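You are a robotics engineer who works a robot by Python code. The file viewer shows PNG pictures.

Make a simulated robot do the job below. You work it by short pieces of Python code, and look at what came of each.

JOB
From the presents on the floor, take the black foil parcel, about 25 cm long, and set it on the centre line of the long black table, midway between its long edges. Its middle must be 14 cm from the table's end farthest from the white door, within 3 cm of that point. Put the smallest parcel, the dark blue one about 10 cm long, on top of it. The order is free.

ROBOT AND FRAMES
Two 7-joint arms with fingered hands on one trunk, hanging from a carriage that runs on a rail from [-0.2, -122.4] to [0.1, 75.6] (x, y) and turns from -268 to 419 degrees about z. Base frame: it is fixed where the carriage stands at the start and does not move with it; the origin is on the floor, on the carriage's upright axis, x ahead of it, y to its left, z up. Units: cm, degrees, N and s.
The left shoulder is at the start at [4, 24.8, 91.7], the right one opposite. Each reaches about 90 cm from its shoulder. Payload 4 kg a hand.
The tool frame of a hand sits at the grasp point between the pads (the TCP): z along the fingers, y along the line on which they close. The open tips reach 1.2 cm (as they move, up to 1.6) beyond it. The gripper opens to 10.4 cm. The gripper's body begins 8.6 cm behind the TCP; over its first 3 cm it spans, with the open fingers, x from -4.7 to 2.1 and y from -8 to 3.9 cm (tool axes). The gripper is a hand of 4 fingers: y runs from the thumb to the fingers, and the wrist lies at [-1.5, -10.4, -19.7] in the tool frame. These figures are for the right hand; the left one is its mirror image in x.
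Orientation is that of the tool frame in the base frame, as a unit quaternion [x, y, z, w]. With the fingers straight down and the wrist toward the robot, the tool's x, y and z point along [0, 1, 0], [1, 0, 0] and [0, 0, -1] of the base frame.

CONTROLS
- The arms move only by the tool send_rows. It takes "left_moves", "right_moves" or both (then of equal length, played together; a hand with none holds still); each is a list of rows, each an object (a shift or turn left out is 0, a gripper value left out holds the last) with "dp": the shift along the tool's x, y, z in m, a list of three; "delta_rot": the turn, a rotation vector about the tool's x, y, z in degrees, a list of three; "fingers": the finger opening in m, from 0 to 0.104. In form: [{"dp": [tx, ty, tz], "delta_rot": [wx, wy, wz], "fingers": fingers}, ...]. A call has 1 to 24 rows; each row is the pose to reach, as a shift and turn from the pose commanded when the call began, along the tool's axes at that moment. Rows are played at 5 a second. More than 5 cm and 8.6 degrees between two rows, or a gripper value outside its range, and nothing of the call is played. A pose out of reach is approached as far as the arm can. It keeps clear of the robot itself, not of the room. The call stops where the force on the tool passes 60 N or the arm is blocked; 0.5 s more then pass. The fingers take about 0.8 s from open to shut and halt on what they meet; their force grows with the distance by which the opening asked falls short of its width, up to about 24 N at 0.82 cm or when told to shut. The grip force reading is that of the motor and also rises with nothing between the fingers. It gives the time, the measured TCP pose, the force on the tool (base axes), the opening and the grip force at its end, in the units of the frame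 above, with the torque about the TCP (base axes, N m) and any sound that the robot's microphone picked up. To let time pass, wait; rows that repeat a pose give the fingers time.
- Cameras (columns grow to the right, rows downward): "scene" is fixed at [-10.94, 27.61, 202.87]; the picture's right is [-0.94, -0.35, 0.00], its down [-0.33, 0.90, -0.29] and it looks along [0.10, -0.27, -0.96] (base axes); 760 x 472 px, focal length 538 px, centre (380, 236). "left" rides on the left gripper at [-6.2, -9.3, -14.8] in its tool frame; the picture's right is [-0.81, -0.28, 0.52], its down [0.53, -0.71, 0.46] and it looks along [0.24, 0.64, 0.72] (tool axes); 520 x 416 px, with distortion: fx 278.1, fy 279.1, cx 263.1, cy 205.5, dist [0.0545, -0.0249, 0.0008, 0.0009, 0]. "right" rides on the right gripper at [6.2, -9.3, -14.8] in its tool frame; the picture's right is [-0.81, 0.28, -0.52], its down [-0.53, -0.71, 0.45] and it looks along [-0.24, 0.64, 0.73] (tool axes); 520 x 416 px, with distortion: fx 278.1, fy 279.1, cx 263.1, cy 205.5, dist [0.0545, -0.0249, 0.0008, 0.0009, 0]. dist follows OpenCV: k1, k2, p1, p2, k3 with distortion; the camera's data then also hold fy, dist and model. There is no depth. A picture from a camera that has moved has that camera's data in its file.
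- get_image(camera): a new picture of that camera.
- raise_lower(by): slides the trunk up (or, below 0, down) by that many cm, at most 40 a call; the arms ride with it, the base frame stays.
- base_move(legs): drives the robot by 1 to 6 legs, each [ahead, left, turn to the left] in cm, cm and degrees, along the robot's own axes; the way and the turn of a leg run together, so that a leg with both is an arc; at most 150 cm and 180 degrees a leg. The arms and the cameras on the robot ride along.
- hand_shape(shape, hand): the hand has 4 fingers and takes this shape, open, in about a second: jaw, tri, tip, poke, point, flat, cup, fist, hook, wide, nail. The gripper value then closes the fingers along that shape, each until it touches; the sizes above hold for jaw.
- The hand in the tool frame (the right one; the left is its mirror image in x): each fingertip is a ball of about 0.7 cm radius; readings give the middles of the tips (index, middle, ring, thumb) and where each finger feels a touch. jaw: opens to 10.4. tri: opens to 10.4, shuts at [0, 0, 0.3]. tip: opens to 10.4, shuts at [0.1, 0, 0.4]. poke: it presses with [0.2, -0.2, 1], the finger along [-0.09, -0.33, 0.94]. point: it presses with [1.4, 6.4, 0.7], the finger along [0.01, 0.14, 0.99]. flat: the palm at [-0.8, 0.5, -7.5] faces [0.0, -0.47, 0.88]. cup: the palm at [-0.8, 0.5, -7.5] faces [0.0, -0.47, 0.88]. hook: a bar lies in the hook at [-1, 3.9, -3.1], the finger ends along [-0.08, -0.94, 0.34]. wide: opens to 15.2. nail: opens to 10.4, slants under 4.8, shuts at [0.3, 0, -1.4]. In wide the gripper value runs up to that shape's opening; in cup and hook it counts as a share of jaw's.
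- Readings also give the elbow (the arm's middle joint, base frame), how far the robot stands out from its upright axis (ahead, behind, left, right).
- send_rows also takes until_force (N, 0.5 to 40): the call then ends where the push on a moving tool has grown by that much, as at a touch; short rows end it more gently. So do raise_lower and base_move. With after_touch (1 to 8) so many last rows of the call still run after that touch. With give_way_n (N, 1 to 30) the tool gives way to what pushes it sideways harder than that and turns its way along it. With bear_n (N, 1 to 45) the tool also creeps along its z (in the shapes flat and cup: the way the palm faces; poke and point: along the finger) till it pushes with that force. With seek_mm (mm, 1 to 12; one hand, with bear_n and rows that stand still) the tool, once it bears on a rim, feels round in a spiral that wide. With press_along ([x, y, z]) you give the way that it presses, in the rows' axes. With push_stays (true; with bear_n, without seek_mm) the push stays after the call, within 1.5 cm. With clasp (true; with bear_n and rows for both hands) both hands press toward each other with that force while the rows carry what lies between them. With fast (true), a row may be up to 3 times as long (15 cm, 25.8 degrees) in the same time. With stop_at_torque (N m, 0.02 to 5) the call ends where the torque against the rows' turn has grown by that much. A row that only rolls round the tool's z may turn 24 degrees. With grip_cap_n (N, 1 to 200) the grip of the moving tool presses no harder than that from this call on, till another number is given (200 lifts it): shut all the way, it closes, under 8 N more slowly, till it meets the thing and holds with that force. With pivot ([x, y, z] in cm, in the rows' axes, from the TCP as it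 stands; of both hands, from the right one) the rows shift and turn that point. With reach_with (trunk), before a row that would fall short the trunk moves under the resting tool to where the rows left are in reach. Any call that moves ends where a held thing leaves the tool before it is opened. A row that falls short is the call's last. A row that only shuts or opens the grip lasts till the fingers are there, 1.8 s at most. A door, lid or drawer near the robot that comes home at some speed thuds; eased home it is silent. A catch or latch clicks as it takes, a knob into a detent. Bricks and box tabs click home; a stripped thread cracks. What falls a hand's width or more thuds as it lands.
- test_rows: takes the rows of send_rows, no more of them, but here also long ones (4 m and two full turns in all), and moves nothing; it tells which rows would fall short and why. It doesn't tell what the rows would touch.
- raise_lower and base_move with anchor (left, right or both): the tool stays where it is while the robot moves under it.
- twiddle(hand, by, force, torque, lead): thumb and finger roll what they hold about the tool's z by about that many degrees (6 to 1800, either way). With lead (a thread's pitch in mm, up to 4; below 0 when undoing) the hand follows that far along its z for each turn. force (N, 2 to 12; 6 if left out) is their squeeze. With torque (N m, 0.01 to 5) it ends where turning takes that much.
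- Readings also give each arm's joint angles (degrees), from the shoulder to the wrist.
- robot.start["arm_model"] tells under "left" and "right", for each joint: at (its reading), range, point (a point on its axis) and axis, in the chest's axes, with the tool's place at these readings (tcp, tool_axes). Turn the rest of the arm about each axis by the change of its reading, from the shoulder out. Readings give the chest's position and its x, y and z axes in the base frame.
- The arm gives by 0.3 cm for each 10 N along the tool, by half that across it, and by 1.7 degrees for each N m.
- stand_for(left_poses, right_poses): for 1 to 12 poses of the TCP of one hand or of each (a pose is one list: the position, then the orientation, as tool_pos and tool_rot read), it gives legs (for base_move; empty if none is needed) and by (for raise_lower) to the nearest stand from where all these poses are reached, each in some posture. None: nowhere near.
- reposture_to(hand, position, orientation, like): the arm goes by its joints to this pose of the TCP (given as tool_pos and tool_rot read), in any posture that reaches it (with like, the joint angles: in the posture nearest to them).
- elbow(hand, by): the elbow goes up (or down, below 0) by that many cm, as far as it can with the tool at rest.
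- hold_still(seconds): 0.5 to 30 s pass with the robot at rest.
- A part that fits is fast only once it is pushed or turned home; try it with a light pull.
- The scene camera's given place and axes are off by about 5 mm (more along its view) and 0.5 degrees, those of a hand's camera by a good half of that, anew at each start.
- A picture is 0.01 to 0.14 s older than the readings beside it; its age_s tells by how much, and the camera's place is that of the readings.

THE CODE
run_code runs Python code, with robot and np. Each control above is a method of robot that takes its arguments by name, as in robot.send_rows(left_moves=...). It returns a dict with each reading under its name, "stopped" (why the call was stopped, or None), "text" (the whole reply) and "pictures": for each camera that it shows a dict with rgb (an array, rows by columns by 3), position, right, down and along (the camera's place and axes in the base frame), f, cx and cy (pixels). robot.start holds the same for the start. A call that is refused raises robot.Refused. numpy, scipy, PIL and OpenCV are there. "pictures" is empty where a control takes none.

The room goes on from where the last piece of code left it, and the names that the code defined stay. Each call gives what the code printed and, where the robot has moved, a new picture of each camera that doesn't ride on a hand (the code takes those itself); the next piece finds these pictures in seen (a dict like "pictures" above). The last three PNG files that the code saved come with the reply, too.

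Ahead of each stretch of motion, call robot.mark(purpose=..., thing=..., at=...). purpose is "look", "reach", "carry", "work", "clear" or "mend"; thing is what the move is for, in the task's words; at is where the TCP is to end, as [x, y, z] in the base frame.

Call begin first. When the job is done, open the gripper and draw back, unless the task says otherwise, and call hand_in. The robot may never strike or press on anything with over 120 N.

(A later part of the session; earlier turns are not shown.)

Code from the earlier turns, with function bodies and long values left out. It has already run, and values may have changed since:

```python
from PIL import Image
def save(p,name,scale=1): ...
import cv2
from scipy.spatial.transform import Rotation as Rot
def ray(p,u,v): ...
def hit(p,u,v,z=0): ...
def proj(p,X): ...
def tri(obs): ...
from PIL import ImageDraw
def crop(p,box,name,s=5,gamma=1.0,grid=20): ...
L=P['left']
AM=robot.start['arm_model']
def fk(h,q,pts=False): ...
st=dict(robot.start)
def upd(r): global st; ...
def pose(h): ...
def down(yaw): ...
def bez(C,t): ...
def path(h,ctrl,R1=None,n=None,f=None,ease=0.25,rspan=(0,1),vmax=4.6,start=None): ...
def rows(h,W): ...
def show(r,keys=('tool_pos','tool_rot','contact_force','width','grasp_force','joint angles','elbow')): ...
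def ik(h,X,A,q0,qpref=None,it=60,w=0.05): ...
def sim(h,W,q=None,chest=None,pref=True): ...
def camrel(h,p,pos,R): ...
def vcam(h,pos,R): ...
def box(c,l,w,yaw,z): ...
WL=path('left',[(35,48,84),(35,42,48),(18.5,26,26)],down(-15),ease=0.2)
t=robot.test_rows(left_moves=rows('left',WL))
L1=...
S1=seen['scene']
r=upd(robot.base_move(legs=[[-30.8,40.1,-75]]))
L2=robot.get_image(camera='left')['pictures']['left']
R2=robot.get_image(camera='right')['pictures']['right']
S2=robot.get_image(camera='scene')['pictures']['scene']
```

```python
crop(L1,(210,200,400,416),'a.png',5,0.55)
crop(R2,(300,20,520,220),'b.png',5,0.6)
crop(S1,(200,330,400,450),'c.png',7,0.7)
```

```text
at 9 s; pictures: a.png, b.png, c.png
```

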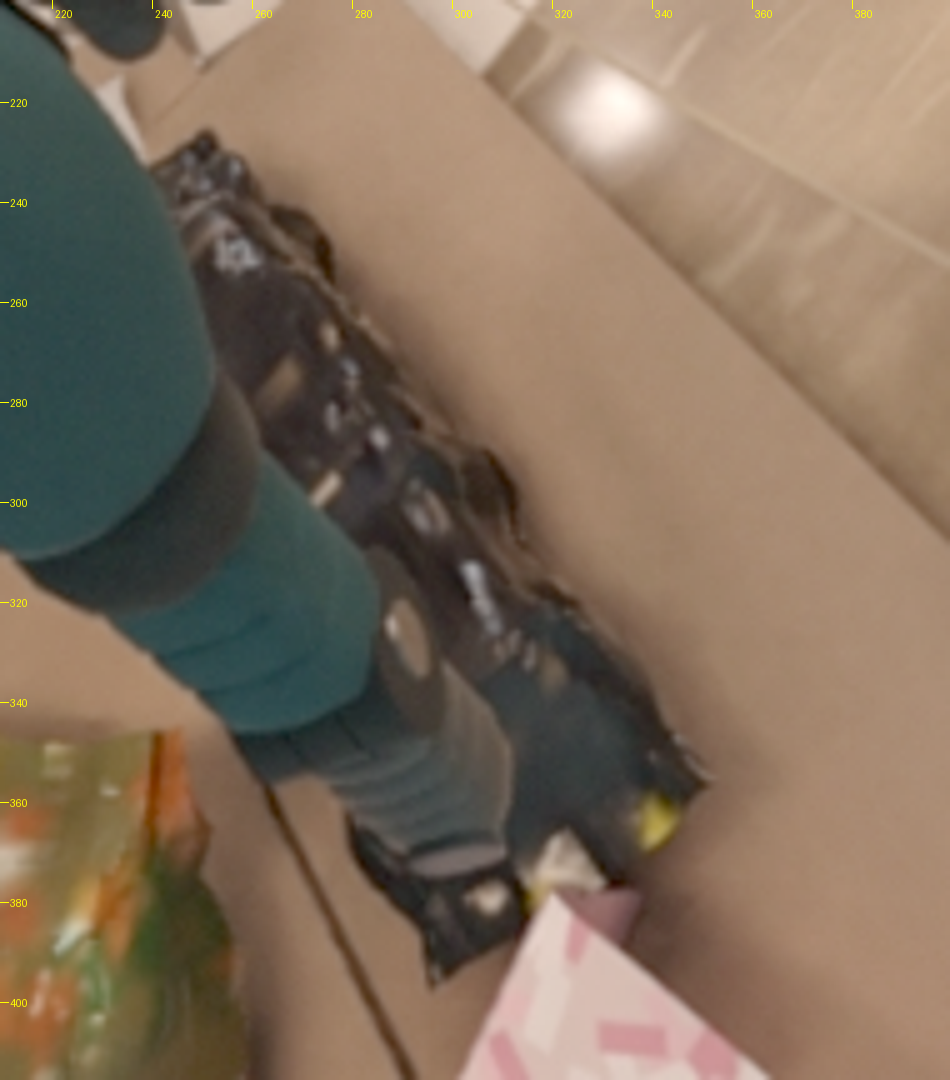

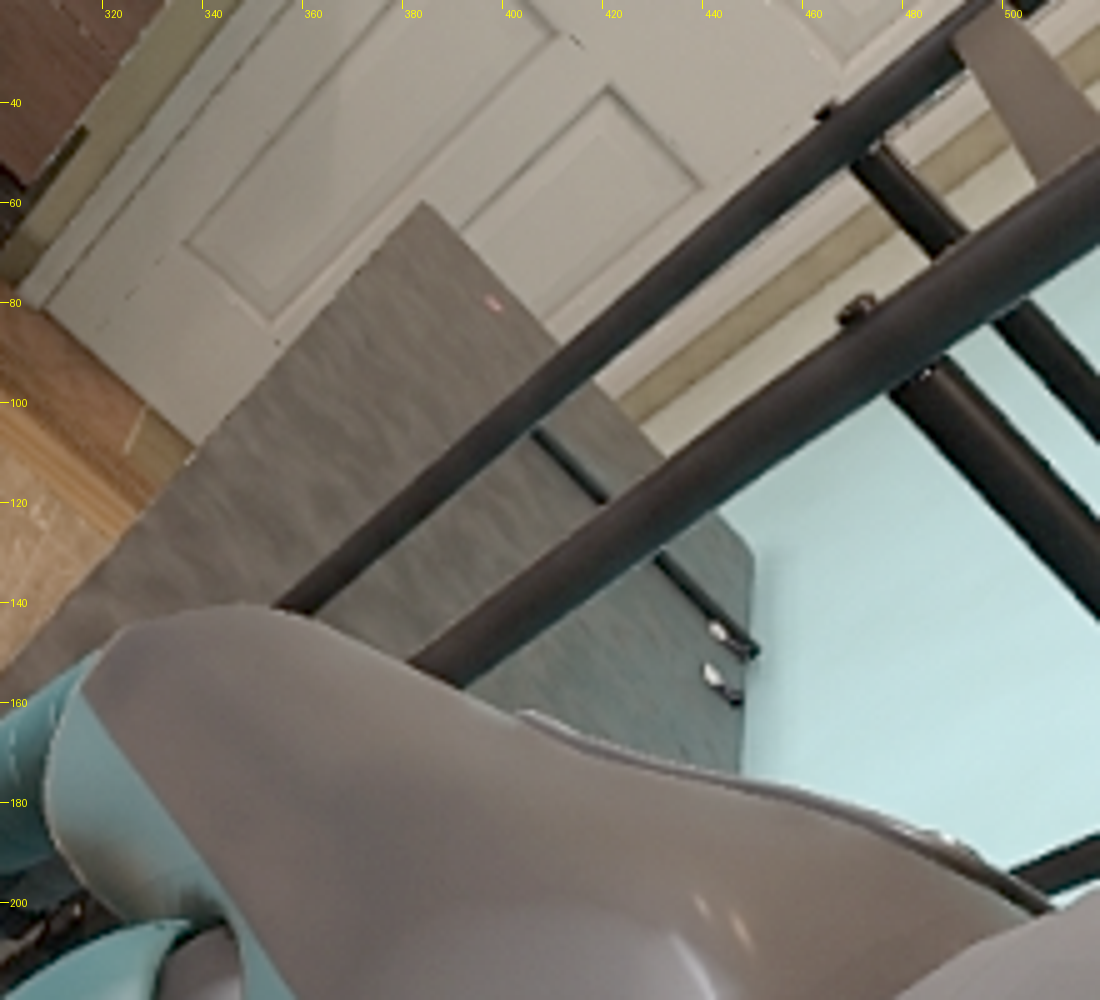

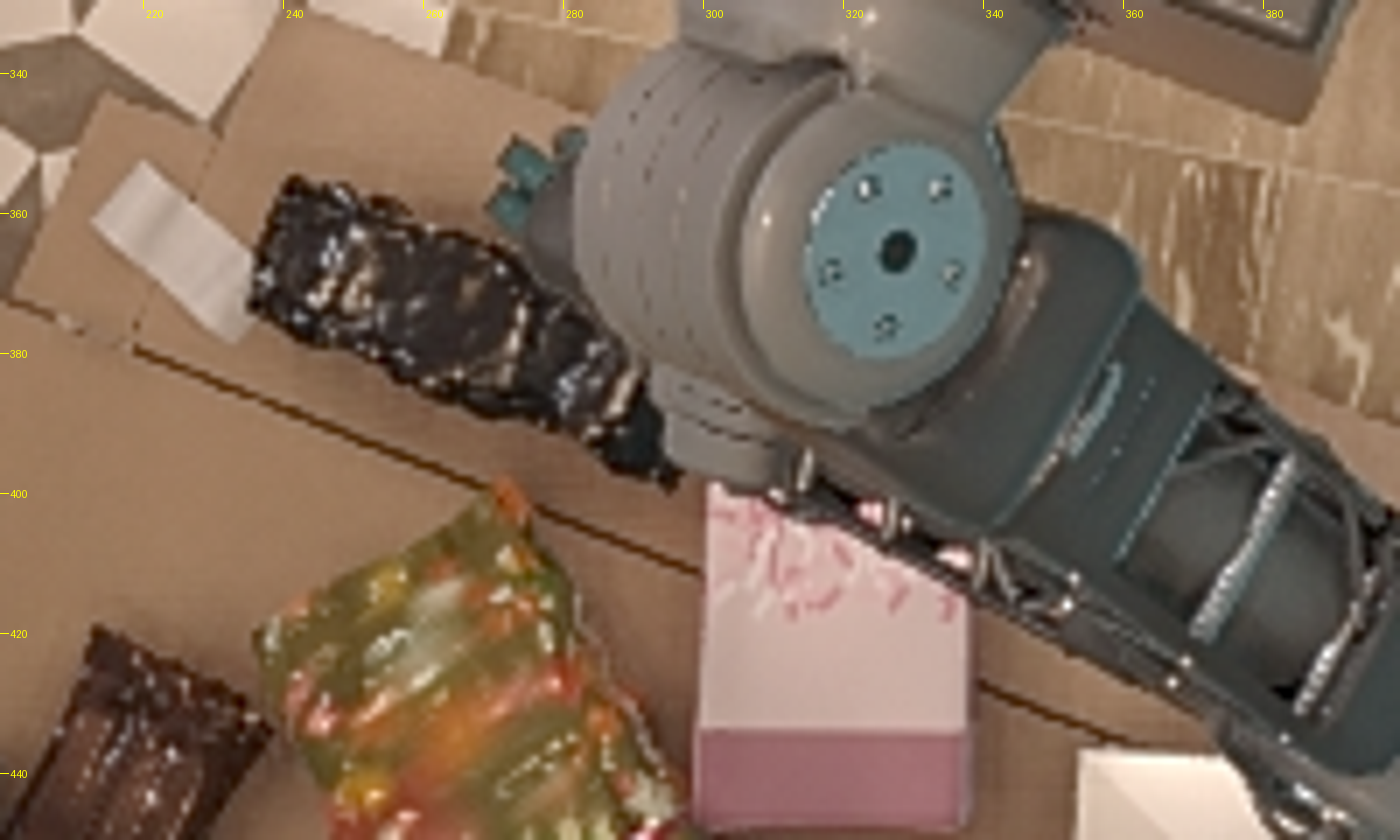

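```python
print('far +x',tri([(L1,250.5,226),(L2,279,294)]),tri([(L1,250.5,226),(L2,279,294),(L,486,342),(S1,241.5,355)]))
print('near +x',tri([(L2,313,347),(L,464,354),(S1,235,373)]))
print('far -x',tri([(L1,352,356),(L2,430,211.5)]))
print('near -x',tri([(L1,296,396),(L2,479,271.5)]),tri([(L1,296,396),(L2,479,271.5),(S1,295.5,399.5)]))
print('yellow',tri([(L1,340.5,364),(L2,438,219.5)]))
print('bump',tri([(L1,308,291),(L2,362,249)]))
print('pink corner',tri([(L1,320,378.5),(L2,453.5,227)]))
print('green corner',tri([(L1,245,345.5),(L2,414.5,321.5),(S1,271,398)]))
print('cardboard corner',tri([(L1,279,189.5),(S1,240,331),(L,500,314)]))
print('label corners',tri([(L2,237.5,347.5),(S1,220,352.5),(L,457.5,317.5)]),tri([(L2,237,380),(S1,212.5,361),(L,442.5,318.5)]))
for z in (3,4,5,6):
    print(z,'far',[hit(L2,u,v,z)[:2] for u,v in [(322,265),(362,249),(396,225)]],'near',[hit(L2,u,v,z)[:2] for u,v in [(355,324),(390,308),(425,291)]])
print('TABLE')
for z in (68,70,72,74,76):
    print(z,'S end',[hit(S2,u,v,z)[:2] for u,v in [(330,185),(420,218),(495,243.5)]],'S +x',[hit(S2,u,v,z)[:2] for u,v in [(316,164),(333,123),(355,73)]],'S -x',[hit(S2,u,v,z)[:2] for u,v in [(522,236),(541,174),(557,120)]])
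    print('   R end',[hit(R2,u,v,z)[:2] for u,v in [(212,279),(243,308),(280,344),(350,411)]],'R +x',[hit(R2,u,v,z)[:2] for u,v in [(210,257),(260,200),(330,120),(380,64)]],'R -x',[hit(R2,u,v,z)[:2] for u,v in [(450,135),(448,172),(439,392),(443,410)]])
```

```text
far +x (array([37.74, 29.77,  7.04]), [array([0.7, 3.3]), array([-3.9, -1.1])]) (array([40.16, 30.09,  4.89]), [array([0. , 0.9]), array([-9.8, 12.4]), array([4.6, 2.7]), array([ 3.1, -0.7])])
near +x (array([40.42, 36.74, -0.87]), [array([-10.7,  13.7]), array([2. , 1.1]), array([ 5.2, -0.4])])
far -x (array([15.73, 29.37,  4.64]), [array([-0.2, -1.4]), array([1.4, 0. ])])
near -x (array([16.41, 37.5 ,  4.94]), [array([-0., -0.]), array([0., 0.])]) (array([16.57, 37.71,  5.05]), [array([-2.6, -0.3]), array([0.1, 2.3]), array([ 1.2, -0.8])])
yellow (array([15.8 , 30.89,  5.1 ]), [array([-0.2, -1.3]), array([1.3, 0. ])])
bump (array([25.02, 29.04,  3.95]), [array([-0.1, -0.4]), array([0.5, 0.1])])
pink corner (array([15.64, 33.19,  7.09]), [array([-0.1, -1.1]), array([1.1, 0. ])])
green corner (array([24.54, 39.92,  6.71]), [array([-2.1, -0.8]), array([2.1, 5.1]), array([ 1.5, -1.4])])
cardboard corner (array([46.37, 22.37,  0.11]), [array([-1.8,  1.3]), array([ 1.1, -1.4]), array([-0.9, -0.2])])
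label corners (array([49.33, 32.3 ,  1.63]), [array([-2.1,  4.8]), array([ 1.5, -0.6]), array([0.7, 0.1])]) (array([50.84, 36.05,  0.97]), [array([-1.6,  4.6]), array([ 1.3, -0.6]), array([ 0.4, -0.2])])
3 far [array([31.08, 27.76]), array([25.11, 28.58]), array([19.72, 27.94])] near [array([30.66, 36.46]), array([26.05, 36.55]), array([21.7 , 36.53])]
4 far [array([30.88, 28.23]), array([25.07, 29.02]), array([19.82, 28.4 ])] near [array([30.47, 36.69]), array([25.98, 36.78]), array([21.75, 36.76])]
5 far [array([30.68, 28.69]), array([25.03, 29.47]), array([19.92, 28.86])] near [array([30.28, 36.92]), array([25.92, 37.02]), array([21.8, 37. ])]
6 far [array([30.48, 29.16]), array([24.99, 29.91]), array([20.03, 29.32])] near [array([30.1 , 37.16]), array([25.85, 37.25]), array([21.85, 37.23])]
TABLE
68 S end [array([ 20.85, -19.49]), array([ -4.98, -19.03]), array([-25.62, -19.17])] S +x [array([ 26.72, -23.89]), array([ 27. , -37.1]), array([ 27.01, -54.25])] S -x [array([-31.66, -23.58]), array([-31.66, -42.32]), array([-31.52, -59.73])]
   R end [array([ 21.18, -20.37]), array([ 13.18, -20.41]), array([  3.36, -20.3 ]), array([-15.42, -20.3 ])] R +x [array([ 24.17, -23.34]), array([ 24.22, -43.5 ]), array([ 24.43, -98.62]), array([  24.34, -194.66])] R -x [array([ -38.34, -199.55]), array([ -38.64, -151.04]), array([-39.1, -39.5]), array([-40.66, -36.36])]
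70 S end [array([ 20.38, -18.79]), array([ -5.07, -18.33]), array([-25.4 , -18.48])] S +x [array([ 26.17, -23.13]), array([ 26.43, -36.14]), array([ 26.44, -53.03])] S -x [array([-31.35, -22.82]), array([-31.35, -41.29]), array([-31.21, -58.43])]
   R end [array([ 21.44, -19.41]), array([ 13.77, -19.44]), array([  4.35, -19.33]), array([-13.66, -19.34])] R +x [array([ 24.31, -22.25]), array([ 24.36, -41.59]), array([ 24.56, -94.45]), array([  24.47, -186.56])] R -x [array([ -35.64, -191.25]), array([ -35.93, -144.72]), array([-36.37, -37.75]), array([-37.86, -34.74])]
72 S end [array([ 19.9 , -18.09]), array([ -5.16, -17.64]), array([-25.18, -17.78])] S +x [array([ 25.61, -22.36]), array([ 25.87, -35.18]), array([ 25.88, -51.82])] S -x [array([-31.04, -22.06]), array([-31.05, -40.25]), array([-30.91, -57.14])]
   R end [array([ 21.71, -18.44]), array([ 14.36, -18.47]), array([  5.34, -18.37]), array([-11.9 , -18.38])] R +x [array([ 24.45, -21.16]), array([ 24.5 , -39.68]), array([ 24.69, -90.28]), array([  24.61, -178.45])] R -x [array([ -32.94, -182.94]), array([ -33.22, -138.4 ]), array([-33.64, -36.  ]), array([-35.07, -33.12])]
74 S end [array([ 19.43, -17.4 ]), array([ -5.24, -16.95]), array([-24.96, -17.09])] S +x [array([ 25.05, -21.6 ]), array([ 25.31, -34.22]), array([ 25.32, -50.6 ])] S -x [array([-30.74, -21.31]), array([-30.74, -39.21]), array([-30.6 , -55.84])]
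   R end [array([ 21.97, -17.47]), array([ 14.95, -17.51]), array([  6.34, -17.41]), array([-10.13, -17.41])] R +x [array([ 24.59, -20.07]), array([ 24.64, -37.76]), array([ 24.82, -86.11]), array([  24.74, -170.35])] R -x [array([ -30.24, -174.64]), array([ -30.5 , -132.09]), array([-30.91, -34.25]), array([-32.27, -31.5 ])]
76 S end [array([ 18.96, -16.7 ]), array([ -5.33, -16.26]), array([-24.75, -16.4 ])] S +x [array([ 24.49, -20.84]), array([ 24.75, -33.26]), array([ 24.75, -49.39])] S -x [array([-30.43, -20.55]), array([-30.43, -38.17]), array([-30.3 , -54.55])]
   R end [array([ 22.23, -16.51]), array([ 15.54, -16.54]), array([  7.33, -16.45]), array([ -8.37, -16.45])] R +x [array([ 24.73, -18.99]), array([ 24.77, -35.85]), array([ 24.94, -81.94]), array([  24.87, -162.24])] R -x [array([ -27.54, -166.33]), array([ -27.79, -125.77]), array([-28.18, -32.5 ]), array([-29.48, -29.88])]
at 9 s; pictures: none, as the robot has not moved
```

```python
def projN(p,X):
    X=np.asarray(X,float)-p['position']
    c=np.stack([X@p['right'],X@p['down'],X@p['along']],-1);x=c[...,0]/c[...,2];y=c[...,1]/c[...,2]
    if 'dist' in p:
        k1,k2,p1,p2,k3=p['dist'];r2=x*x+y*y;f=1+k1*r2+k2*r2*r2
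        x,y=x*f+2*p1*x*y+p2*(r2+2*x*x),y*f+p1*(r2+2*y*y)+2*p2*x*y
        bad=(c[...,2]<=0)|(r2>2.5)
        return np.where(bad,-50,p['cx']+p['f']*x),p['cy']+p['fy']*y
    return p['cx']+p['f']*x,p['cy']+p['f']*y
def ortho(p,x0,x1,y0,y1,z,s=20,gamma=0.6,grid=2):
    xs=np.arange(x0,x1,1/s);ys=np.arange(y1,y0,-1/s);X,Y=np.meshgrid(xs,ys)
    u,v=projN(p,np.stack([X,Y,np.full_like(X,z)],-1))
    a=cv2.remap(p['rgb'],u.astype(np.float32),v.astype(np.float32),cv2.INTER_CUBIC)
    im=Image.fromarray(((a/255.)**gamma*255).astype(np.uint8));d=ImageDraw.Draw(im,'RGBA')
    for x in range(int(np.ceil(x0/grid))*grid,int(x1)+1,grid): d.line([(x-x0)*s,0,(x-x0)*s,im.height],fill=(255,255,0,50));d.text(((x-x0)*s+2,0),str(x),fill='yellow')
    for y in range(int(np.ceil(y0/grid))*grid,int(y1)+1,grid): d.line([0,(y1-y)*s,im.width,(y1-y)*s],fill=(255,255,0,50));d.text((0,(y1-y)*s),str(y),fill='yellow')
    return im
def sheet(ims,cols,name):
    w,h=ims[0].size;o=Image.new('RGB',(w*cols,h*((len(ims)+cols-1)//cols)))
    for i,m in enumerate(ims):o.paste(m,((i%cols)*w,(i//cols)*h))
    o.save(name)
print(L1['position'],L2['position'])
sheet([ortho(p,11,46,25,43,z) for p in (L2,L1,S1) for z in (4,7)],2,'a.png')
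```

```text
[ 7.83 22.37 40.79] [23.61 45.29 40.67]
at 9 s; pictures: a.png
```

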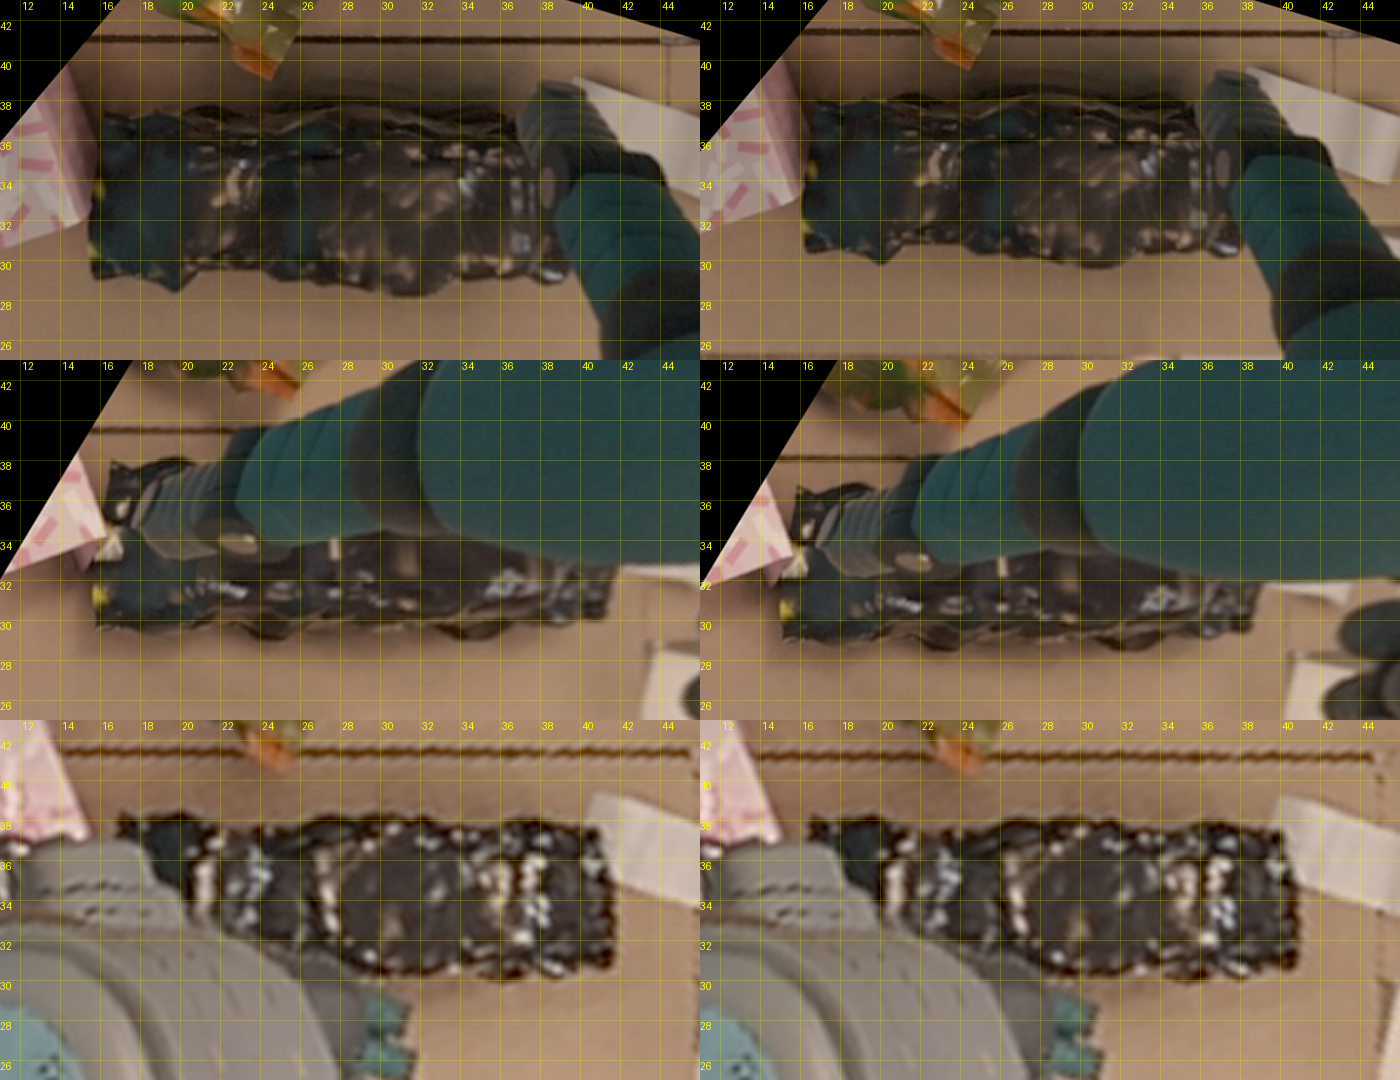

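```python
WR=path('right',[(14,-2,80),(6,2,45),(-12,29.5,21)],down(0),ease=0.15,vmax=4.9)
print(len(WR));q=sim('right',WR)
print(robot.test_rows(right_moves=rows('right',WR[:24]))['text'])
print(robot.test_rows(left_moves=rows('left',[(np.array([28,33.7,3.8]),down(-90),None)]))['text'])
print(robot.test_rows(right_moves=rows('right',WR[1::2]+[(np.array([-12,31,2.6]),down(0),None)]))['text'])
```

```text
24
[ 23.61  -7.09 101.54] [ 121.   -2.  -85.   57.  -98.   91. -122.] 0.01 elbow [-12.19  11.64 108.45]
[22.83 -6.68 99.75] [ 120.    2.  -86.   64.  -97.   89. -120.] 0.01 elbow [-14.09  10.7  108.09]
[21.59 -6.02 96.74] [ 118.    7.  -88.   73.  -98.   86. -118.] 0.0 elbow [-16.78   9.43 107.2 ]
[19.96 -5.13 92.58] [ 116.   13.  -89.   84.  -99.   82. -116.] 0.0 elbow [-19.87   8.16 105.71]
[18.32 -4.19 88.17] [ 113.   18.  -91.   93. -102.   78. -114.] 0.0 elbow [-22.64   7.22 103.96]
[16.73 -3.21 83.76] [ 110.   23.  -93.  101. -105.   74. -113.] 0.0 elbow [-25.05   6.58 102.05]
[15.16 -2.18 79.35] [ 106.   27.  -96.  107. -109.   70. -113.] 0.0 elbow [-27.18   6.18 100.02]
[13.6  -1.07 74.96] [ 103.   30.  -99.  113. -114.   66. -113.] 0.0 elbow [-29.1    5.99  97.86]
[12.04  0.14 70.59] [  99.   34. -101.  117. -120.   62. -114.] 0.0 elbow [-30.85   6.02  95.58]
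[10.47  1.45 66.26] [  95.   37. -104.  120. -127.   59. -114.] 0.0 elbow [-32.48   6.27  93.19]
[ 8.87  2.89 61.97] [  90.   40. -107.  122. -133.   55. -116.] 0.0 elbow [-34.01   6.76  90.74]
[ 7.24  4.46 57.75] [  85.   42. -109.  123. -140.   51. -117.] 0.0 elbow [-35.47   7.5   88.26]
[ 5.58  6.18 53.6 ] [  79.   44. -111.  123. -147.   47. -119.] 0.0 elbow [-36.84   8.49  85.84]
[ 3.87  8.05 49.53] [  73.   46. -112.  122. -154.   43. -121.] 0.0 elbow [-38.1    9.72  83.52]
[ 2.11 10.08 45.56] [  67.   48. -113.  121. -160.   39. -124.] 0.01 elbow [-39.25  11.13  81.33]
[ 0.3  12.28 41.7 ] [  59.   50. -111.  118. -164.   35. -128.] 0.84 elbow [-40.53  13.12  78.86]
[-1.55 14.64 37.97] [  47.   52. -105.  115. -164.   31. -136.] 2.31 elbow [-42.09  16.19  75.98]
[-3.46 17.17 34.38] [  34.   53.  -96.  112. -164.   27. -147.] 2.38 elbow [-43.43  19.78  73.43]
[-5.42 19.86 30.93] [  23.   53.  -89.  107. -164.   22. -158.] 1.6 elbow [-44.26  23.09  71.57]
[-7.43 22.71 27.64] [  15.   52.  -85.  103. -164.   17. -167.] 0.76 elbow [-44.6   25.57  70.36]
[-9.38 25.56 24.67] [  11.   51.  -84.   98. -164.   12. -172.] 1.16 elbow [-44.56  27.08  69.56]
[-10.83  27.72  22.6 ] [   9.   50.  -86.   94. -164.    9. -172.] 2.86 elbow [-44.36  27.84  69.02]
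[-11.71  29.05  21.39] [   8.   50.  -86.   92. -164.    7. -172.] 3.89 elbow [-44.2   28.34  68.67]
[-12.   29.5  21. ] [   8.   49.  -86.   91. -164.    6. -172.] 4.24 elbow [-44.15  28.52  68.55]
right hand would fall short: row 22, 23, 24 (row 22: joint 5, 7 at its end (1 is at the shoulder); short by 3.3 cm and 5.0 degrees; another posture of the arm reaches the last pose; with reach_with the robot looks for a place from which the rows are in reach)
right fingertips at the last pose, as now bent (base frame): [[-6.1, 30.1, 20.7], [-6.0, 28.4, 20.6], [-6.0, 26.7, 21.0], [-17.8, 29.5, 20.8]]
left hand would fall short: row 1 (row 1: the arm is stretched; short by 0.7 cm and 0.0 degrees; no clear posture reaches the last pose from here; with reach_with the robot looks for a place from which the rows are in reach)
left fingertips at the last pose, as now bent (base frame): [[27.4, 27.9, 3.6], [29.1, 27.8, 3.5], [30.8, 27.7, 3.9], [28.0, 39.6, 3.7]]
right hand would fall short: row 11, 12, 13 (row 11: joint 5, 7 at its end (1 is at the shoulder); short by 3.0 cm and 2.0 degrees; no clear posture reaches the last pose from here; with reach_with the robot looks for a place from which the rows are in reach)
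right fingertips at the last pose, as now bent (base frame): [[-6.1, 31.6, 2.3], [-6.0, 29.9, 2.2], [-6.0, 28.2, 2.6], [-17.8, 31.0, 2.4]]
at 9 s; pictures: scene
```

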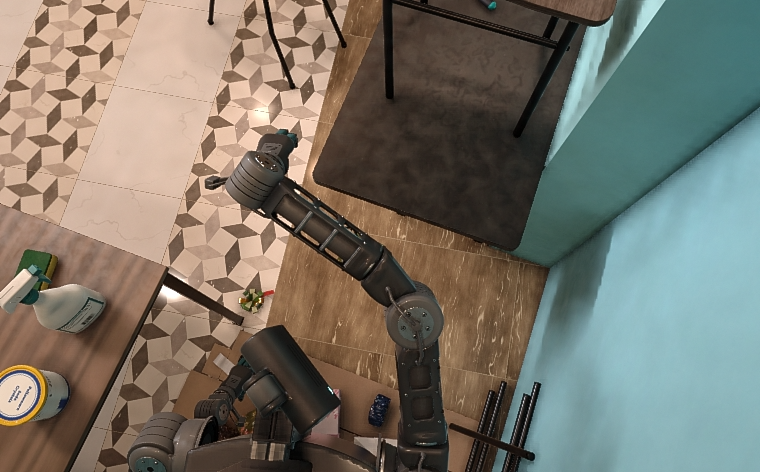

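```python
cp=np.array(st['chest position']);CA=np.array(st['chest axes']).T
rng=np.random.default_rng(0)
def sols(h,p,R,cp,CA,n=60):
    rg=np.array(AM[h]['range']);out=[]
    for i in range(n):
        q0=rng.uniform(rg[:,0]*0.6,rg[:,1]*0.6)
        q,e=ik(h,CA.T@(np.array(p)-cp),CA.T@R.as_matrix(),q0,it=40)
        if e<0.05: out.append(q)
    return sorted(out,key=lambda q:q[2])
for q in sols('right',(-12,30,18),down(0),cp,CA,50):
    print(np.round(q),cp+CA@fk('right',q,True)[2][3])
```

```text
[  19.   44. -104.   83.  -68.   -8.   93.] [-41.06  25.13  67.52]
[ 12.  45. -94.  83. -52.  -4.  71.] [-41.9   27.33  67.15]
[ 12.  45. -94.  83. -51.  -4.  70.] [-41.92  27.38  67.14]
[ 11.  45. -92.  83. -45.  -3.  64.] [-42.01  27.69  67.09]
[  8.  45. -88.  83. -11.  -2.  27.] [-42.28  28.72  66.92]
[  7.  45. -87.  83.   4.  -2.  11.] [-42.36  29.05  66.86]
[  7.  45. -86.  83.   6.  -2.   9.] [-42.37  29.09  66.85]
[  7.  45. -86.  83.   9.  -2.   6.] [-42.38  29.15  66.84]
[  6.  45. -86.  83.  12.  -2.   3.] [-42.4   29.22  66.83]
[  6.  45. -85.  83.  19.  -2.  -4.] [-42.43  29.37  66.81]
[  6.  45. -85.  83.  20.  -2.  -6.] [-42.44  29.42  66.8 ]
[  6.  45. -85.  83.  23.  -2.  -8.] [-42.45  29.48  66.79]
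[  5.  45. -83.  83.  34.  -3. -21.] [-42.51  29.81  66.73]
[  5.  45. -83.  83.  36.  -3. -23.] [-42.52  29.87  66.72]
[  -2.   44.  -73.   83. -113.    7.  121.] [-42.79  32.42  66.3 ]
[-13.  40. -56.  83.  72. -14. -75.] [-42.46  36.86  65.57]
[-13.  40. -56.  83.  72. -15. -75.] [-42.43  37.02  65.54]
[ -24.   32.  -38.   83. -111.   25.   95.] [-40.5   42.41  64.67]
[-27.  27. -30.  83.  67. -30. -90.] [-39.    44.8   64.29]
[ -28.   26.  -28.   83. -114.   31.   89.] [-38.46  45.5   64.18]
[-31.  21. -21.  83.  63. -36. -95.] [-36.62  47.5   63.87]
[ -33.   13.  -11.   83. -122.   43.   79.] [-33.1   50.16  63.47]
[ -34.    5.   -2.   83.   53.  -49. -107.] [-29.36  51.9   63.23]
[ -33.  -10.   13.   83.   43.  -59. -118.] [-22.14  53.01  63.13]
[ -32.  -11.   15.   83. -138.   60.   61.] [-21.45  52.97  63.14]
[ -30.  -19.   24.   83.   36.  -65. -126.] [-17.26  52.26  63.31]
[ -29.  -21.   26.   83. -145.   66.   52.] [-16.38  51.99  63.36]
[ -27.  -23.   30.   83.   33.  -67. -130.] [-15.09  51.52  63.45]
at 9 s; pictures: none, as the robot has not moved
```

```python
q0=np.array(st['right_joint angles'])
cp2=cp-[0,0,3.8]
for cpp,tz in ((cp2,18),):
    q1,e=ik('right',CA.T@(np.array([-12,30,tz])-cpp),CA.T@down(0).as_matrix(),[-33,13,-11,83,-122,43,79]);print(q1,e)
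    for t in np.linspace(0,1,16):
        q=q0+(q1-q0)*t;X,A,o=fk('right',q,True)
        print(round(t,2),'tcp',cpp+CA@X,'z',CA@A[:,2],'wrist',cpp+CA@o[5],'elbow',cpp+CA@o[3])
    qg,e=ik('right',CA.T@(np.array([-12,31,2.5])-cpp),CA.T@down(0).as_matrix(),q1);print(qg,e)
```

```text
[ -37.79   14.27  -10.28   93.07 -125.77   45.31   85.39] 4.049535244760802e-14
0.0 tcp [23.86 -7.2  98.3 ] z [-0.  0. -1.] wrist [ 19.77   2.51 118.04] elbow [-11.46  11.9  104.55]
0.07 tcp [26.78 -7.35 91.39] z [ 0.19  0.18 -0.96] wrist [ 20.07  -0.79 111.71] elbow [-11.48   9.24  99.49]
0.13 tcp [29.1  -6.96 85.14] z [ 0.39  0.32 -0.86] wrist [ 19.9   -3.37 105.22] elbow [-11.75   7.48  94.03]
0.2 tcp [30.77 -6.37 79.45] z [ 0.57  0.41 -0.71] wrist [19.27 -5.28 98.62] elbow [-12.3    6.67  88.35]
0.27 tcp [31.7  -5.8  74.12] z [ 0.73  0.42 -0.54] wrist [18.17 -6.52 91.93] elbow [-13.13   6.85  82.62]
0.33 tcp [31.83 -5.35 68.89] z [ 0.86  0.35 -0.37] wrist [16.59 -7.09 85.18] elbow [-14.24   8.01  77.04]
0.4 tcp [31.09 -4.94 63.5 ] z [ 0.95  0.21 -0.24] wrist [14.54 -6.96 78.42] elbow [-15.62  10.12  71.79]
0.47 tcp [29.44 -4.37 57.79] z [ 0.98  0.03 -0.18] wrist [12.   -6.06 71.72] elbow [-17.25  13.12  67.04]
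0.53 tcp [26.84 -3.35 51.72] z [ 0.96 -0.17 -0.2 ] wrist [ 8.99 -4.36 65.18] elbow [-19.1   16.89  62.96]
0.6 tcp [23.31 -1.6  45.37] z [ 0.89 -0.35 -0.29] wrist [ 5.52 -1.81 58.94] elbow [-21.13  21.31  59.69]
0.67 tcp [18.91  1.13 38.99] z [ 0.77 -0.46 -0.43] wrist [ 1.62  1.59 53.18] elbow [-23.3   26.23  57.34]
0.73 tcp [13.72  4.99 32.88] z [ 0.62 -0.5  -0.6 ] wrist [-2.69  5.81 48.08] elbow [-25.57  31.48  56.  ]
0.8 tcp [ 7.88  9.98 27.42] z [ 0.45 -0.46 -0.76] wrist [-7.32 10.78 43.82] elbow [-27.89  36.87  55.72]
0.87 tcp [ 1.54 15.99 22.95] z [ 0.28 -0.35 -0.89] wrist [-12.23  16.34  40.59] elbow [-30.19  42.21  56.51]
0.93 tcp [-5.14 22.77 19.75] z [ 0.13 -0.19 -0.97] wrist [-17.3   22.32  38.53] elbow [-32.44  47.3   58.33]
1.0 tcp [-12.  30.  18.] z [ 0. -0. -1.] wrist [-22.44  28.5   37.73] elbow [-34.57  51.96  61.14]
[-11.37   5.95 -13.97  36.04 -93.63  34.39  41.01] 3.969793462800635e-14
at 9 s; pictures: none, as the robot has not moved
```

```python
def handpts(h):
    m=1 if h=='right' else -1
    pts=[(m*x,y,z) for x in(-4.7,2.4) for y,z in((7.4,1.1),(-6.8,1.1),(3.9,-11),(-8,-11))]+[(m*8.5,-11,-16),(m*6.2,-9.3,-14.8)]
    return np.array(pts)
def evalj(h,qa,qb,cpp,verbose=False):
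    Xa=cpp+CA@fk(h,qa)[0];Xb=cpp+CA@fk(h,qb)[0];dev=0;cl=99;ex=0;tilt=0
    for t in np.linspace(0,1,31):
        X,A,o=fk(h,qa+(qb-qa)*t,True);X=cpp+CA@X;A=CA@A
        d=Xb-Xa;u=np.clip((X-Xa)@d/(d@d),0,1);dev=max(dev,np.linalg.norm(X-Xa-u*d))
        H=X+handpts(h)@A.T;w=cpp+CA@o[5];el=cpp+CA@o[3]
        def dist(p): return np.linalg.norm([max(p[0]-24.8,0),max(p[1]+17.3,0),max(p[2]-74,0)])
        cl=min(cl,min(dist(p) for p in H),dist(w)-6);ex=min(ex,el[0]);tilt=max(tilt,np.degrees(np.arccos(-A[2,2])))
        if verbose and round(t*30)%3==0:print(round(t,2),X,A[:,2],w,el)
    return dict(dev=round(dev,1),clear=round(cl,1),elbow_x=round(ex,1),tilt=round(tilt))
print('direct',evalj('right',q0,q1,cp2))
for mid,yaw,like in [((10,5,60),-60,[0,15,-40,115,-60,70,30]),((5,8,50),-60,[-10,15,-30,115,-60,60,30]),((0,12,40),-45,[-20,15,-20,115,-70,50,30]),((-4,18,30),-45,[-20,15,-20,105,-70,50,30]),((12,2,72),-75,[10,15,-40,115,-50,90,0])]:
    qm,e=ik('right',CA.T@(np.array(mid)-cp2),CA.T@down(yaw).as_matrix(),like)
    print(mid,yaw,np.round(qm),round(e,2),evalj('right',q0,qm,cp2))
```

```text
code18:13: RuntimeWarning: invalid value encountered in arccos
  cl=min(cl,min(dist(p) for p in H),dist(w)-6);ex=min(ex,el[0]);tilt=max(tilt,np.degrees(np.arccos(-A[2,2])))
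direct {'dev': np.float64(25.2), 'clear': np.float64(1.2), 'elbow_x': np.float64(-34.6), 'tilt': 80}
(10, 5, 60) -60 [   6.   -5.  -32.  130. -164.   97.  172.] 20.68 {'dev': np.float64(15.0), 'clear': np.float64(11.3), 'elbow_x': np.float64(-17.3), 'tilt': 66}
(5, 8, 50) -60 [ -15.   -4.  -26.  133. -164.   81.  172.] 18.73 {'dev': np.float64(17.6), 'clear': np.float64(10.5), 'elbow_x': np.float64(-21.3), 'tilt': 71}
(0, 12, 40) -45 [ -24.    8.  -20.  125. -164.   63.  170.] 6.85 {'dev': np.float64(18.5), 'clear': np.float64(8.2), 'elbow_x': np.float64(-29.3), 'tilt': 73}
(-4, 18, 30) -45 [ -40.  -23.    2.  115. -164.   48.  121.] 0.19 {'dev': np.float64(25.6), 'clear': np.float64(11.0), 'elbow_x': np.float64(-15.1), 'tilt': 92}
(12, 2, 72) -75 [  90.   26.  -84.  117. -124.   95.  -93.] 0.0 {'dev': np.float64(3.6), 'clear': np.float64(6.6), 'elbow_x': np.float64(-26.6), 'tilt': 3}
at 9 s; pictures: none, as the robot has not moved
```

```python
for mid,yaw in [((8,5,60),-75),((0,12,40),-45)]:
    print(mid,yaw)
    last=None
    for q in sols('right',mid,down(yaw),cp2,CA,50):
        print(np.round(q),cp2+CA@fk('right',q,True)[2][3],{k:float(v) for k,v in evalj('right',q0,q,cp2).items()})
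```

```text
-164.  105. -114.] [-28.54  14.2   65.76] {'dev': 7.2, 'clear': 2.6, 'elbow_x': -28.5, 'tilt': 8.0}
[  39.   24.  -59.  126.   14. -106.   64.] [-28.2   14.89  64.98] {'dev': 21.4, 'clear': 4.1, 'elbow_x': -28.2, 'tilt': 141.0}
[  30.   18.  -51.  126.    6. -107.   54.] [-26.05  18.72  61.43] {'dev': 22.8, 'clear': 3.9, 'elbow_x': -26.1, 'tilt': 146.0}
[  25.   14.  -47.  126.    0. -108.   48.] [-24.46  21.22  59.71] {'dev': 23.9, 'clear': 4.0, 'elbow_x': -24.5, 'tilt': 148.0}
[  18.    7.  -42.  126.   -7. -107.   40.] [-21.91  24.91  57.88] {'dev': 25.6, 'clear': 4.3, 'elbow_x': -21.9, 'tilt': 151.0}
[  18.    7.  -42.  126.   -8. -107.   39.] [-21.68  25.23  57.76] {'dev': 25.7, 'clear': 4.4, 'elbow_x': -21.7, 'tilt': 151.0}
[  12.   -1.  -37.  126.  164.  105. -150.] [-18.52  29.34  56.7 ] {'dev': 33.7, 'clear': 4.2, 'elbow_x': -18.5, 'tilt': 120.0}
[   9.   -5.  -35.  126.  -20. -104.   25.] [-16.67  31.6   56.52] {'dev': 29.2, 'clear': 5.5, 'elbow_x': -16.7, 'tilt': 157.0}
[   4.  -12.  -32.  126.  -26. -101.   17.] [-13.76  34.94  56.81] {'dev': 31.3, 'clear': 5.6, 'elbow_x': -13.8, 'tilt': 160.0}
[  2. -15. -31. 126. -29. -99.  15.] [-12.6   36.21  57.1 ] {'dev': 32.2, 'clear': 5.7, 'elbow_x': -12.6, 'tilt': 161.0}
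[  0. -18. -30. 126. -31. -98.  12.] [-11.22  37.67  57.58] {'dev': 33.2, 'clear': 5.7, 'elbow_x': -11.5, 'tilt': 161.0}
[  0. -18. -30. 126. -31. -98.  12.] [-11.2   37.69  57.59] {'dev': 33.3, 'clear': 5.7, 'elbow_x': -11.5, 'tilt': 161.0}
[ -0. -19. -30. 126. -32. -97.  11.] [-10.84  38.06  57.74] {'dev': 33.5, 'clear': 5.7, 'elbow_x': -11.5, 'tilt': 162.0}
[ -2. -21. -29. 126. -34. -96.   9.] [-9.83 39.09 58.2 ] {'dev': 34.3, 'clear': 5.8, 'elbow_x': -11.5, 'tilt': 162.0}
[ -3. -23. -29. 126. -35. -95.   7.] [-9.16 39.76 58.56] {'dev': 34.9, 'clear': 5.8, 'elbow_x': -11.5, 'tilt': 163.0}
[ -3. -23. -29. 126. -35. -95.   7.] [-9.16 39.76 58.56] {'dev': 34.9, 'clear': 5.8, 'elbow_x': -11.5, 'tilt': 163.0}
[ -3. -23. -29. 126. -35. -95.   7.] [-9.16 39.76 58.56] {'dev': 34.9, 'clear': 5.8, 'elbow_x': -11.5, 'tilt': 163.0}
[ -3. -23. -29. 126. -35. -95.   7.] [-9.16 39.76 58.56] {'dev': 34.9, 'clear': 5.8, 'elbow_x': -11.5, 'tilt': 163.0}
[ -3. -23. -29. 126. -35. -95.   7.] [-9.16 39.76 58.56] {'dev': 34.9, 'clear': 5.8, 'elbow_x': -11.5, 'tilt': 163.0}
[ -3. -23. -29. 126. -35. -95.   7.] [-9.16 39.76 58.56] {'dev': 34.9, 'clear': 5.8, 'elbow_x': -11.5, 'tilt': 163.0}
[ -3. -23. -29. 126. -35. -95.   7.] [-9.16 39.76 58.56] {'dev': 34.9, 'clear': 5.8, 'elbow_x': -11.5, 'tilt': 163.0}
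[ -3. -23. -29. 126. -35. -95.   7.] [-9.16 39.76 58.56] {'dev': 34.9, 'clear': 5.8, 'elbow_x': -11.5, 'tilt': 163.0}
[ -3. -23. -29. 126. -35. -95.   7.] [-9.16 39.76 58.56] {'dev': 34.9, 'clear': 5.8, 'elbow_x': -11.5, 'tilt': 163.0}
[ -3. -23. -29. 126. -35. -95.   7.] [-9.16 39.76 58.56] {'dev': 34.9, 'clear': 5.8, 'elbow_x': -11.5, 'tilt': 163.0}
[ -3. -23. -29. 126. -35. -95.   7.] [-9.16 39.76 58.56] {'dev': 34.9, 'clear': 5.8, 'elbow_x': -11.5, 'tilt': 163.0}
[ -3. -23. -29. 126. -35. -95.   7.] [-9.16 39.76 58.56] {'dev': 34.9, 'clear': 5.8, 'elbow_x': -11.5, 'tilt': 163.0}
[ -3. -23. -29. 126. -35. -95.   7.] [-9.16 39.76 58.56] {'dev': 34.9, 'clear': 5.8, 'elbow_x': -11.5, 'tilt': 163.0}
[ -3. -23. -29. 126. -35. -95.   7.] [-9.16 39.76 58.56] {'dev': 34.9, 'clear': 5.8, 'elbow_x': -11.5, 'tilt': 163.0}
[ -3. -23. -29. 126. -35. -95.   7.] [-9.16 39.76 58.56] {'dev': 34.9, 'clear': 5.8, 'elbow_x': -11.5, 'tilt': 163.0}
[ -3. -23. -29. 126. -35. -95.   7.] [-9.16 39.76 58.56] {'dev': 34.9, 'clear': 5.8, 'elbow_x': -11.5, 'tilt': 163.0}
[ -3. -23. -29. 126. -35. -95.   7.] [-9.16 39.76 58.56] {'dev': 34.9, 'clear': 5.8, 'elbow_x': -11.5, 'tilt': 163.0}
[ -3. -23. -29. 126. -35. -95.   7.] [-9.16 39.76 58.56] {'dev': 34.9, 'clear': 5.8, 'elbow_x': -11.5, 'tilt': 163.0}
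(0, 12, 40) -45
[  82.   37. -137.  124.    2.  -53.  102.] [-33.48   7.14  81.95] {'dev': 16.7, 'clear': 7.3, 'elbow_x': -33.5, 'tilt': 91.0}
[  77.   41. -132.  124.    3.  -53.   96.] [-35.47   8.34  80.11] {'dev': 16.1, 'clear': 6.7, 'elbow_x': -35.5, 'tilt': 94.0}
[  63.   47. -117.  124.    5.  -54.   82.] [-39.13  11.78  75.87] {'dev': 15.1, 'clear': 5.5, 'elbow_x': -39.1, 'tilt': 101.0}
[ 46.  51. -98. 124.   6. -55.  69.] [-41.5   15.93  71.84] {'dev': 14.5, 'clear': 4.7, 'elbow_x': -41.5, 'tilt': 108.0}
[  9.  46. -58. 124.   7. -58.  41.] [-42.41  26.94  63.91] {'dev': 15.6, 'clear': 3.0, 'elbow_x': -42.4, 'tilt': 124.0}
[  8.  45. -57. 124.   7. -58.  40.] [-42.35  27.26  63.73] {'dev': 15.7, 'clear': 3.0, 'elbow_x': -42.3, 'tilt': 125.0}
[  3.  43. -52. 124.   7. -58.  35.] [-41.83  29.39  62.55] {'dev': 16.3, 'clear': 2.8, 'elbow_x': -41.8, 'tilt': 127.0}
[  0.  41. -50. 124.   7. -58.  33.] [-41.55  30.32  62.07] {'dev': 16.6, 'clear': 2.8, 'elbow_x': -41.5, 'tilt': 129.0}
[ -6.  37. -42. 124.   7. -59.  25.] [-40.27  33.54  60.55] {'dev': 17.6, 'clear': 2.8, 'elbow_x': -40.3, 'tilt': 132.0}
[ -9.  33. -38. 124.   7. -60.  20.] [-39.27  35.5   59.74] {'dev': 18.4, 'clear': 2.9, 'elbow_x': -39.3, 'tilt': 135.0}
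[-11.  31. -36. 124.   7. -60.  18.] [-38.63  36.6   59.33] {'dev': 18.8, 'clear': 3.0, 'elbow_x': -38.6, 'tilt': 136.0}
[-12.  30. -35. 124.   7. -60.  16.] [-38.29  37.15  59.13] {'dev': 19.0, 'clear': 3.0, 'elbow_x': -38.3, 'tilt': 137.0}
[-15.  27. -32. 124.   6. -60.  12.] [-37.09  38.9   58.57] {'dev': 19.8, 'clear': 3.1, 'elbow_x': -37.1, 'tilt': 139.0}
[-16.  25. -31. 124.   6. -61.  10.] [-36.38  39.83  58.3 ] {'dev': 20.3, 'clear': 3.1, 'elbow_x': -36.4, 'tilt': 140.0}
[-17.  24. -30. 124.   6. -61.   8.] [-35.83  40.52  58.12] {'dev': 20.6, 'clear': 3.2, 'elbow_x': -35.8, 'tilt': 141.0}
[-19.  20. -27. 124.   6. -61.   3.] [-34.37  42.18  57.75] {'dev': 21.5, 'clear': 3.3, 'elbow_x': -34.4, 'tilt': 143.0}
[-22.  14. -23. 124.   6. -62.  -3.] [-31.97  44.53  57.41] {'dev': 22.9, 'clear': 3.5, 'elbow_x': -32.0, 'tilt': 146.0}
[-22.  13. -23. 124.   5. -62.  -5.] [-31.31  45.1   57.36] {'dev': 23.2, 'clear': 3.6, 'elbow_x': -31.3, 'tilt': 146.0}
[-23.  10. -21. 124.   5. -62.  -8.] [-30.17  46.03  57.32] {'dev': 23.9, 'clear': 3.7, 'elbow_x': -30.2, 'tilt': 148.0}
[-24.   9. -20. 124.   5. -62.  -9.] [-29.59  46.48  57.32] {'dev': 24.2, 'clear': 3.7, 'elbow_x': -29.6, 'tilt': 148.0}
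[-27.   1. -16. 124.   4. -63. -18.] [-25.69  49.04  57.61] {'dev': 26.3, 'clear': 4.1, 'elbow_x': -25.7, 'tilt': 153.0}
[-27.   0. -16. 124.   4. -63. -19.] [-25.39  49.21  57.65] {'dev': 26.4, 'clear': 4.2, 'elbow_x': -25.4, 'tilt': 153.0}
[-28.  -3. -15. 124.   4. -63. -22.] [-23.93  49.98  57.88] {'dev': 27.2, 'clear': 4.2, 'elbow_x': -23.9, 'tilt': 154.0}
[-30. -12. -11. 124.   3. -64. -32.] [-19.42  51.86  58.95] {'dev': 29.6, 'clear': 3.6, 'elbow_x': -19.4, 'tilt': 159.0}
[-31. -18.  -8. 124.   2. -64. -39.] [-16.06  52.79  60.06] {'dev': 31.3, 'clear': 3.1, 'elbow_x': -16.1, 'tilt': 162.0}
[-31. -20.  -7. 124.   2. -64. -40.] [-15.17  52.96  60.4 ] {'dev': 31.8, 'clear': 2.9, 'elbow_x': -15.2, 'tilt': 163.0}
[-31. -22.  -7. 124.   2. -64. -43.] [-14.19  53.13  60.79] {'dev': 32.3, 'clear': 2.7, 'elbow_x': -14.2, 'tilt': 164.0}
[-31. -23.  -6. 124.   2. -64. -43.] [-13.76  53.19  60.98] {'dev': 32.5, 'clear': 2.6, 'elbow_x': -13.8, 'tilt': 165.0}
[-31. -23.  -6. 124.   2. -64. -43.] [-13.76  53.19  60.98] {'dev': 32.5, 'clear': 2.6, 'elbow_x': -13.8, 'tilt': 165.0}
[-31. -23.  -6. 124.   2. -64. -43.] [-13.76  53.19  60.98] {'dev': 32.5, 'clear': 2.6, 'elbow_x': -13.8, 'tilt': 165.0}
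[-31. -23.  -6. 124.   2. -64. -43.] [-13.76  53.19  60.98] {'dev': 32.5, 'clear': 2.6, 'elbow_x': -13.8, 'tilt': 165.0}
[-31. -23.  -6. 124.   2. -64. -43.] [-13.76  53.19  60.98] {'dev': 32.5, 'clear': 2.6, 'elbow_x': -13.8, 'tilt': 165.0}
[-31. -23.  -6. 124.   2. -64. -43.] [-13.76  53.19  60.98] {'dev': 32.5, 'clear': 2.6, 'elbow_x': -13.8, 'tilt': 165.0}
[-31. -23.  -6. 124.   2. -64. -43.] [-13.76  53.19  60.98] {'dev': 32.5, 'clear': 2.6, 'elbow_x': -13.8, 'tilt': 165.0}
at 9 s; pictures: none, as the robot has not moved
```

```python
def evalj(h,qa,qb,cpp,verbose=False):
    Xa=cpp+CA@fk(h,qa)[0];Xb=cpp+CA@fk(h,qb)[0];dev=0;cl=99;ex=0;tilt=0;ln=0;Xp=Xa;zmin=999;rot=0;Ap=CA@fk(h,qa)[1]
    for t in np.linspace(0,1,31):
        X,A,o=fk(h,qa+(qb-qa)*t,True);X=cpp+CA@X;A=CA@A
        d=Xb-Xa;u=np.clip((X-Xa)@d/(d@d),0,1);dev=max(dev,np.linalg.norm(X-Xa-u*d));ln+=np.linalg.norm(X-Xp);Xp=X
        rot+=np.degrees(Rot.from_matrix(A@Ap.T).magnitude());Ap=A
        H=X+handpts(h)@A.T;w=cpp+CA@o[5];el=cpp+CA@o[3];zmin=min(zmin,H[:,2].min())
        def dist(p): return np.linalg.norm([max(p[0]-24.8,0),max(p[1]+17.3,0),max(p[2]-74,0)])
        cl=min(cl,min(dist(p) for p in H),dist(w)-6);ex=min(ex,el[0]);tilt=max(tilt,np.degrees(np.arccos(np.clip(-A[2,2],-1,1))))
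        if verbose and round(t*30)%3==0:print(round(t,2),X,A[:,2],w,el)
    return {k:round(float(v)) for k,v in dict(dev=dev,clear=cl,elbow_x=ex,tilt=tilt,len=ln,rot=rot,zmin=zmin).items()}
TG=[]
for like in ([-13,40,-56,83,72,-14,-75],[-27,27,-30,83,67,-30,-90],[-34,5,-2,83,53,-49,-107]):
    qb,e=ik('right',CA.T@(np.array([-12,30,18])-cp2),CA.T@down(0).as_matrix(),like);TG.append(qb)
    print('direct',np.round(qb),evalj('right',q0,qb,cp2))
q=q0.copy()
for k,(p,R,f) in enumerate(path('right',[(14,-2,76),(6,2,41),(-12,29.5,18)],down(-30),ease=0.15,vmax=4.9,start=(pose('right')[0]-[0,0,3.8],pose('right')[1]))[:18]):
    q,e=ik('right',CA.T@(p-cp2),CA.T@R.as_matrix(),q,it=8)
    if k in(6,9,12,15,17):
        print(p,np.round(q),round(e,2))
        for qb in TG:print('    ',evalj('right',q,qb,cp2))
```

```text
direct [-19.  43. -50.  93.  59. -19. -63.] {'dev': 25, 'clear': 0, 'elbow_x': -45, 'tilt': 133, 'len': 120, 'rot': 337, 'zmin': 17}
direct [-32.  31. -28.  93.  60. -32. -80.] {'dev': 27, 'clear': 0, 'elbow_x': -41, 'tilt': 142, 'len': 131, 'rot': 344, 'zmin': 17}
direct [ -39.    5.   -2.   93.   50.  -52. -102.] {'dev': 30, 'clear': 0, 'elbow_x': -30, 'tilt': 152, 'len': 153, 'rot': 353, 'zmin': 16}
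[15.24 -2.23 75.67] [ 104.   25.  -93.  107. -112.   77. -106.] 0.0
     {'dev': 16, 'clear': 6, 'elbow_x': -45, 'tilt': 127, 'len': 105, 'rot': 336, 'zmin': 17}
     {'dev': 19, 'clear': 6, 'elbow_x': -41, 'tilt': 138, 'len': 122, 'rot': 342, 'zmin': 17}
     {'dev': 25, 'clear': 2, 'elbow_x': -30, 'tilt': 151, 'len': 153, 'rot': 351, 'zmin': 17}
[10.57  1.36 62.65] [  94.   34. -103.  120. -130.   68. -101.] 0.0
     {'dev': 19, 'clear': 10, 'elbow_x': -45, 'tilt': 121, 'len': 98, 'rot': 335, 'zmin': 17}
     {'dev': 22, 'clear': 10, 'elbow_x': -41, 'tilt': 131, 'len': 117, 'rot': 340, 'zmin': 17}
     {'dev': 29, 'clear': 5, 'elbow_x': -31, 'tilt': 145, 'len': 150, 'rot': 349, 'zmin': 17}
[ 5.68  6.07 50.08] [  82.   40. -115.  125. -153.   60.  -97.] 0.0
     {'dev': 21, 'clear': 15, 'elbow_x': -45, 'tilt': 113, 'len': 89, 'rot': 334, 'zmin': 17}
     {'dev': 24, 'clear': 15, 'elbow_x': -41, 'tilt': 123, 'len': 108, 'rot': 339, 'zmin': 17}
     {'dev': 32, 'clear': 9, 'elbow_x': -34, 'tilt': 138, 'len': 143, 'rot': 347, 'zmin': 17}
[ 0.39 12.17 38.29] [  65.   44. -121.  122. -164.   53.  -95.] 7.87
     {'dev': 20, 'clear': 25, 'elbow_x': -45, 'tilt': 105, 'len': 78, 'rot': 323, 'zmin': 17}
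     {'dev': 25, 'clear': 22, 'elbow_x': -41, 'tilt': 114, 'len': 97, 'rot': 327, 'zmin': 17}
     {'dev': 36, 'clear': 14, 'elbow_x': -38, 'tilt': 129, 'len': 132, 'rot': 335, 'zmin': 16}
[-3.4  17.08 31.06] [  44.   50. -110.  118. -164.   48. -102.] 15.71
     {'dev': 18, 'clear': 29, 'elbow_x': -45, 'tilt': 101, 'len': 67, 'rot': 312, 'zmin': 17}
     {'dev': 23, 'clear': 24, 'elbow_x': -41, 'tilt': 109, 'len': 84, 'rot': 316, 'zmin': 16}
     {'dev': 35, 'clear': 16, 'elbow_x': -41, 'tilt': 121, 'len': 117, 'rot': 323, 'zmin': 16}
at 9 s; pictures: none, as the robot has not moved
```

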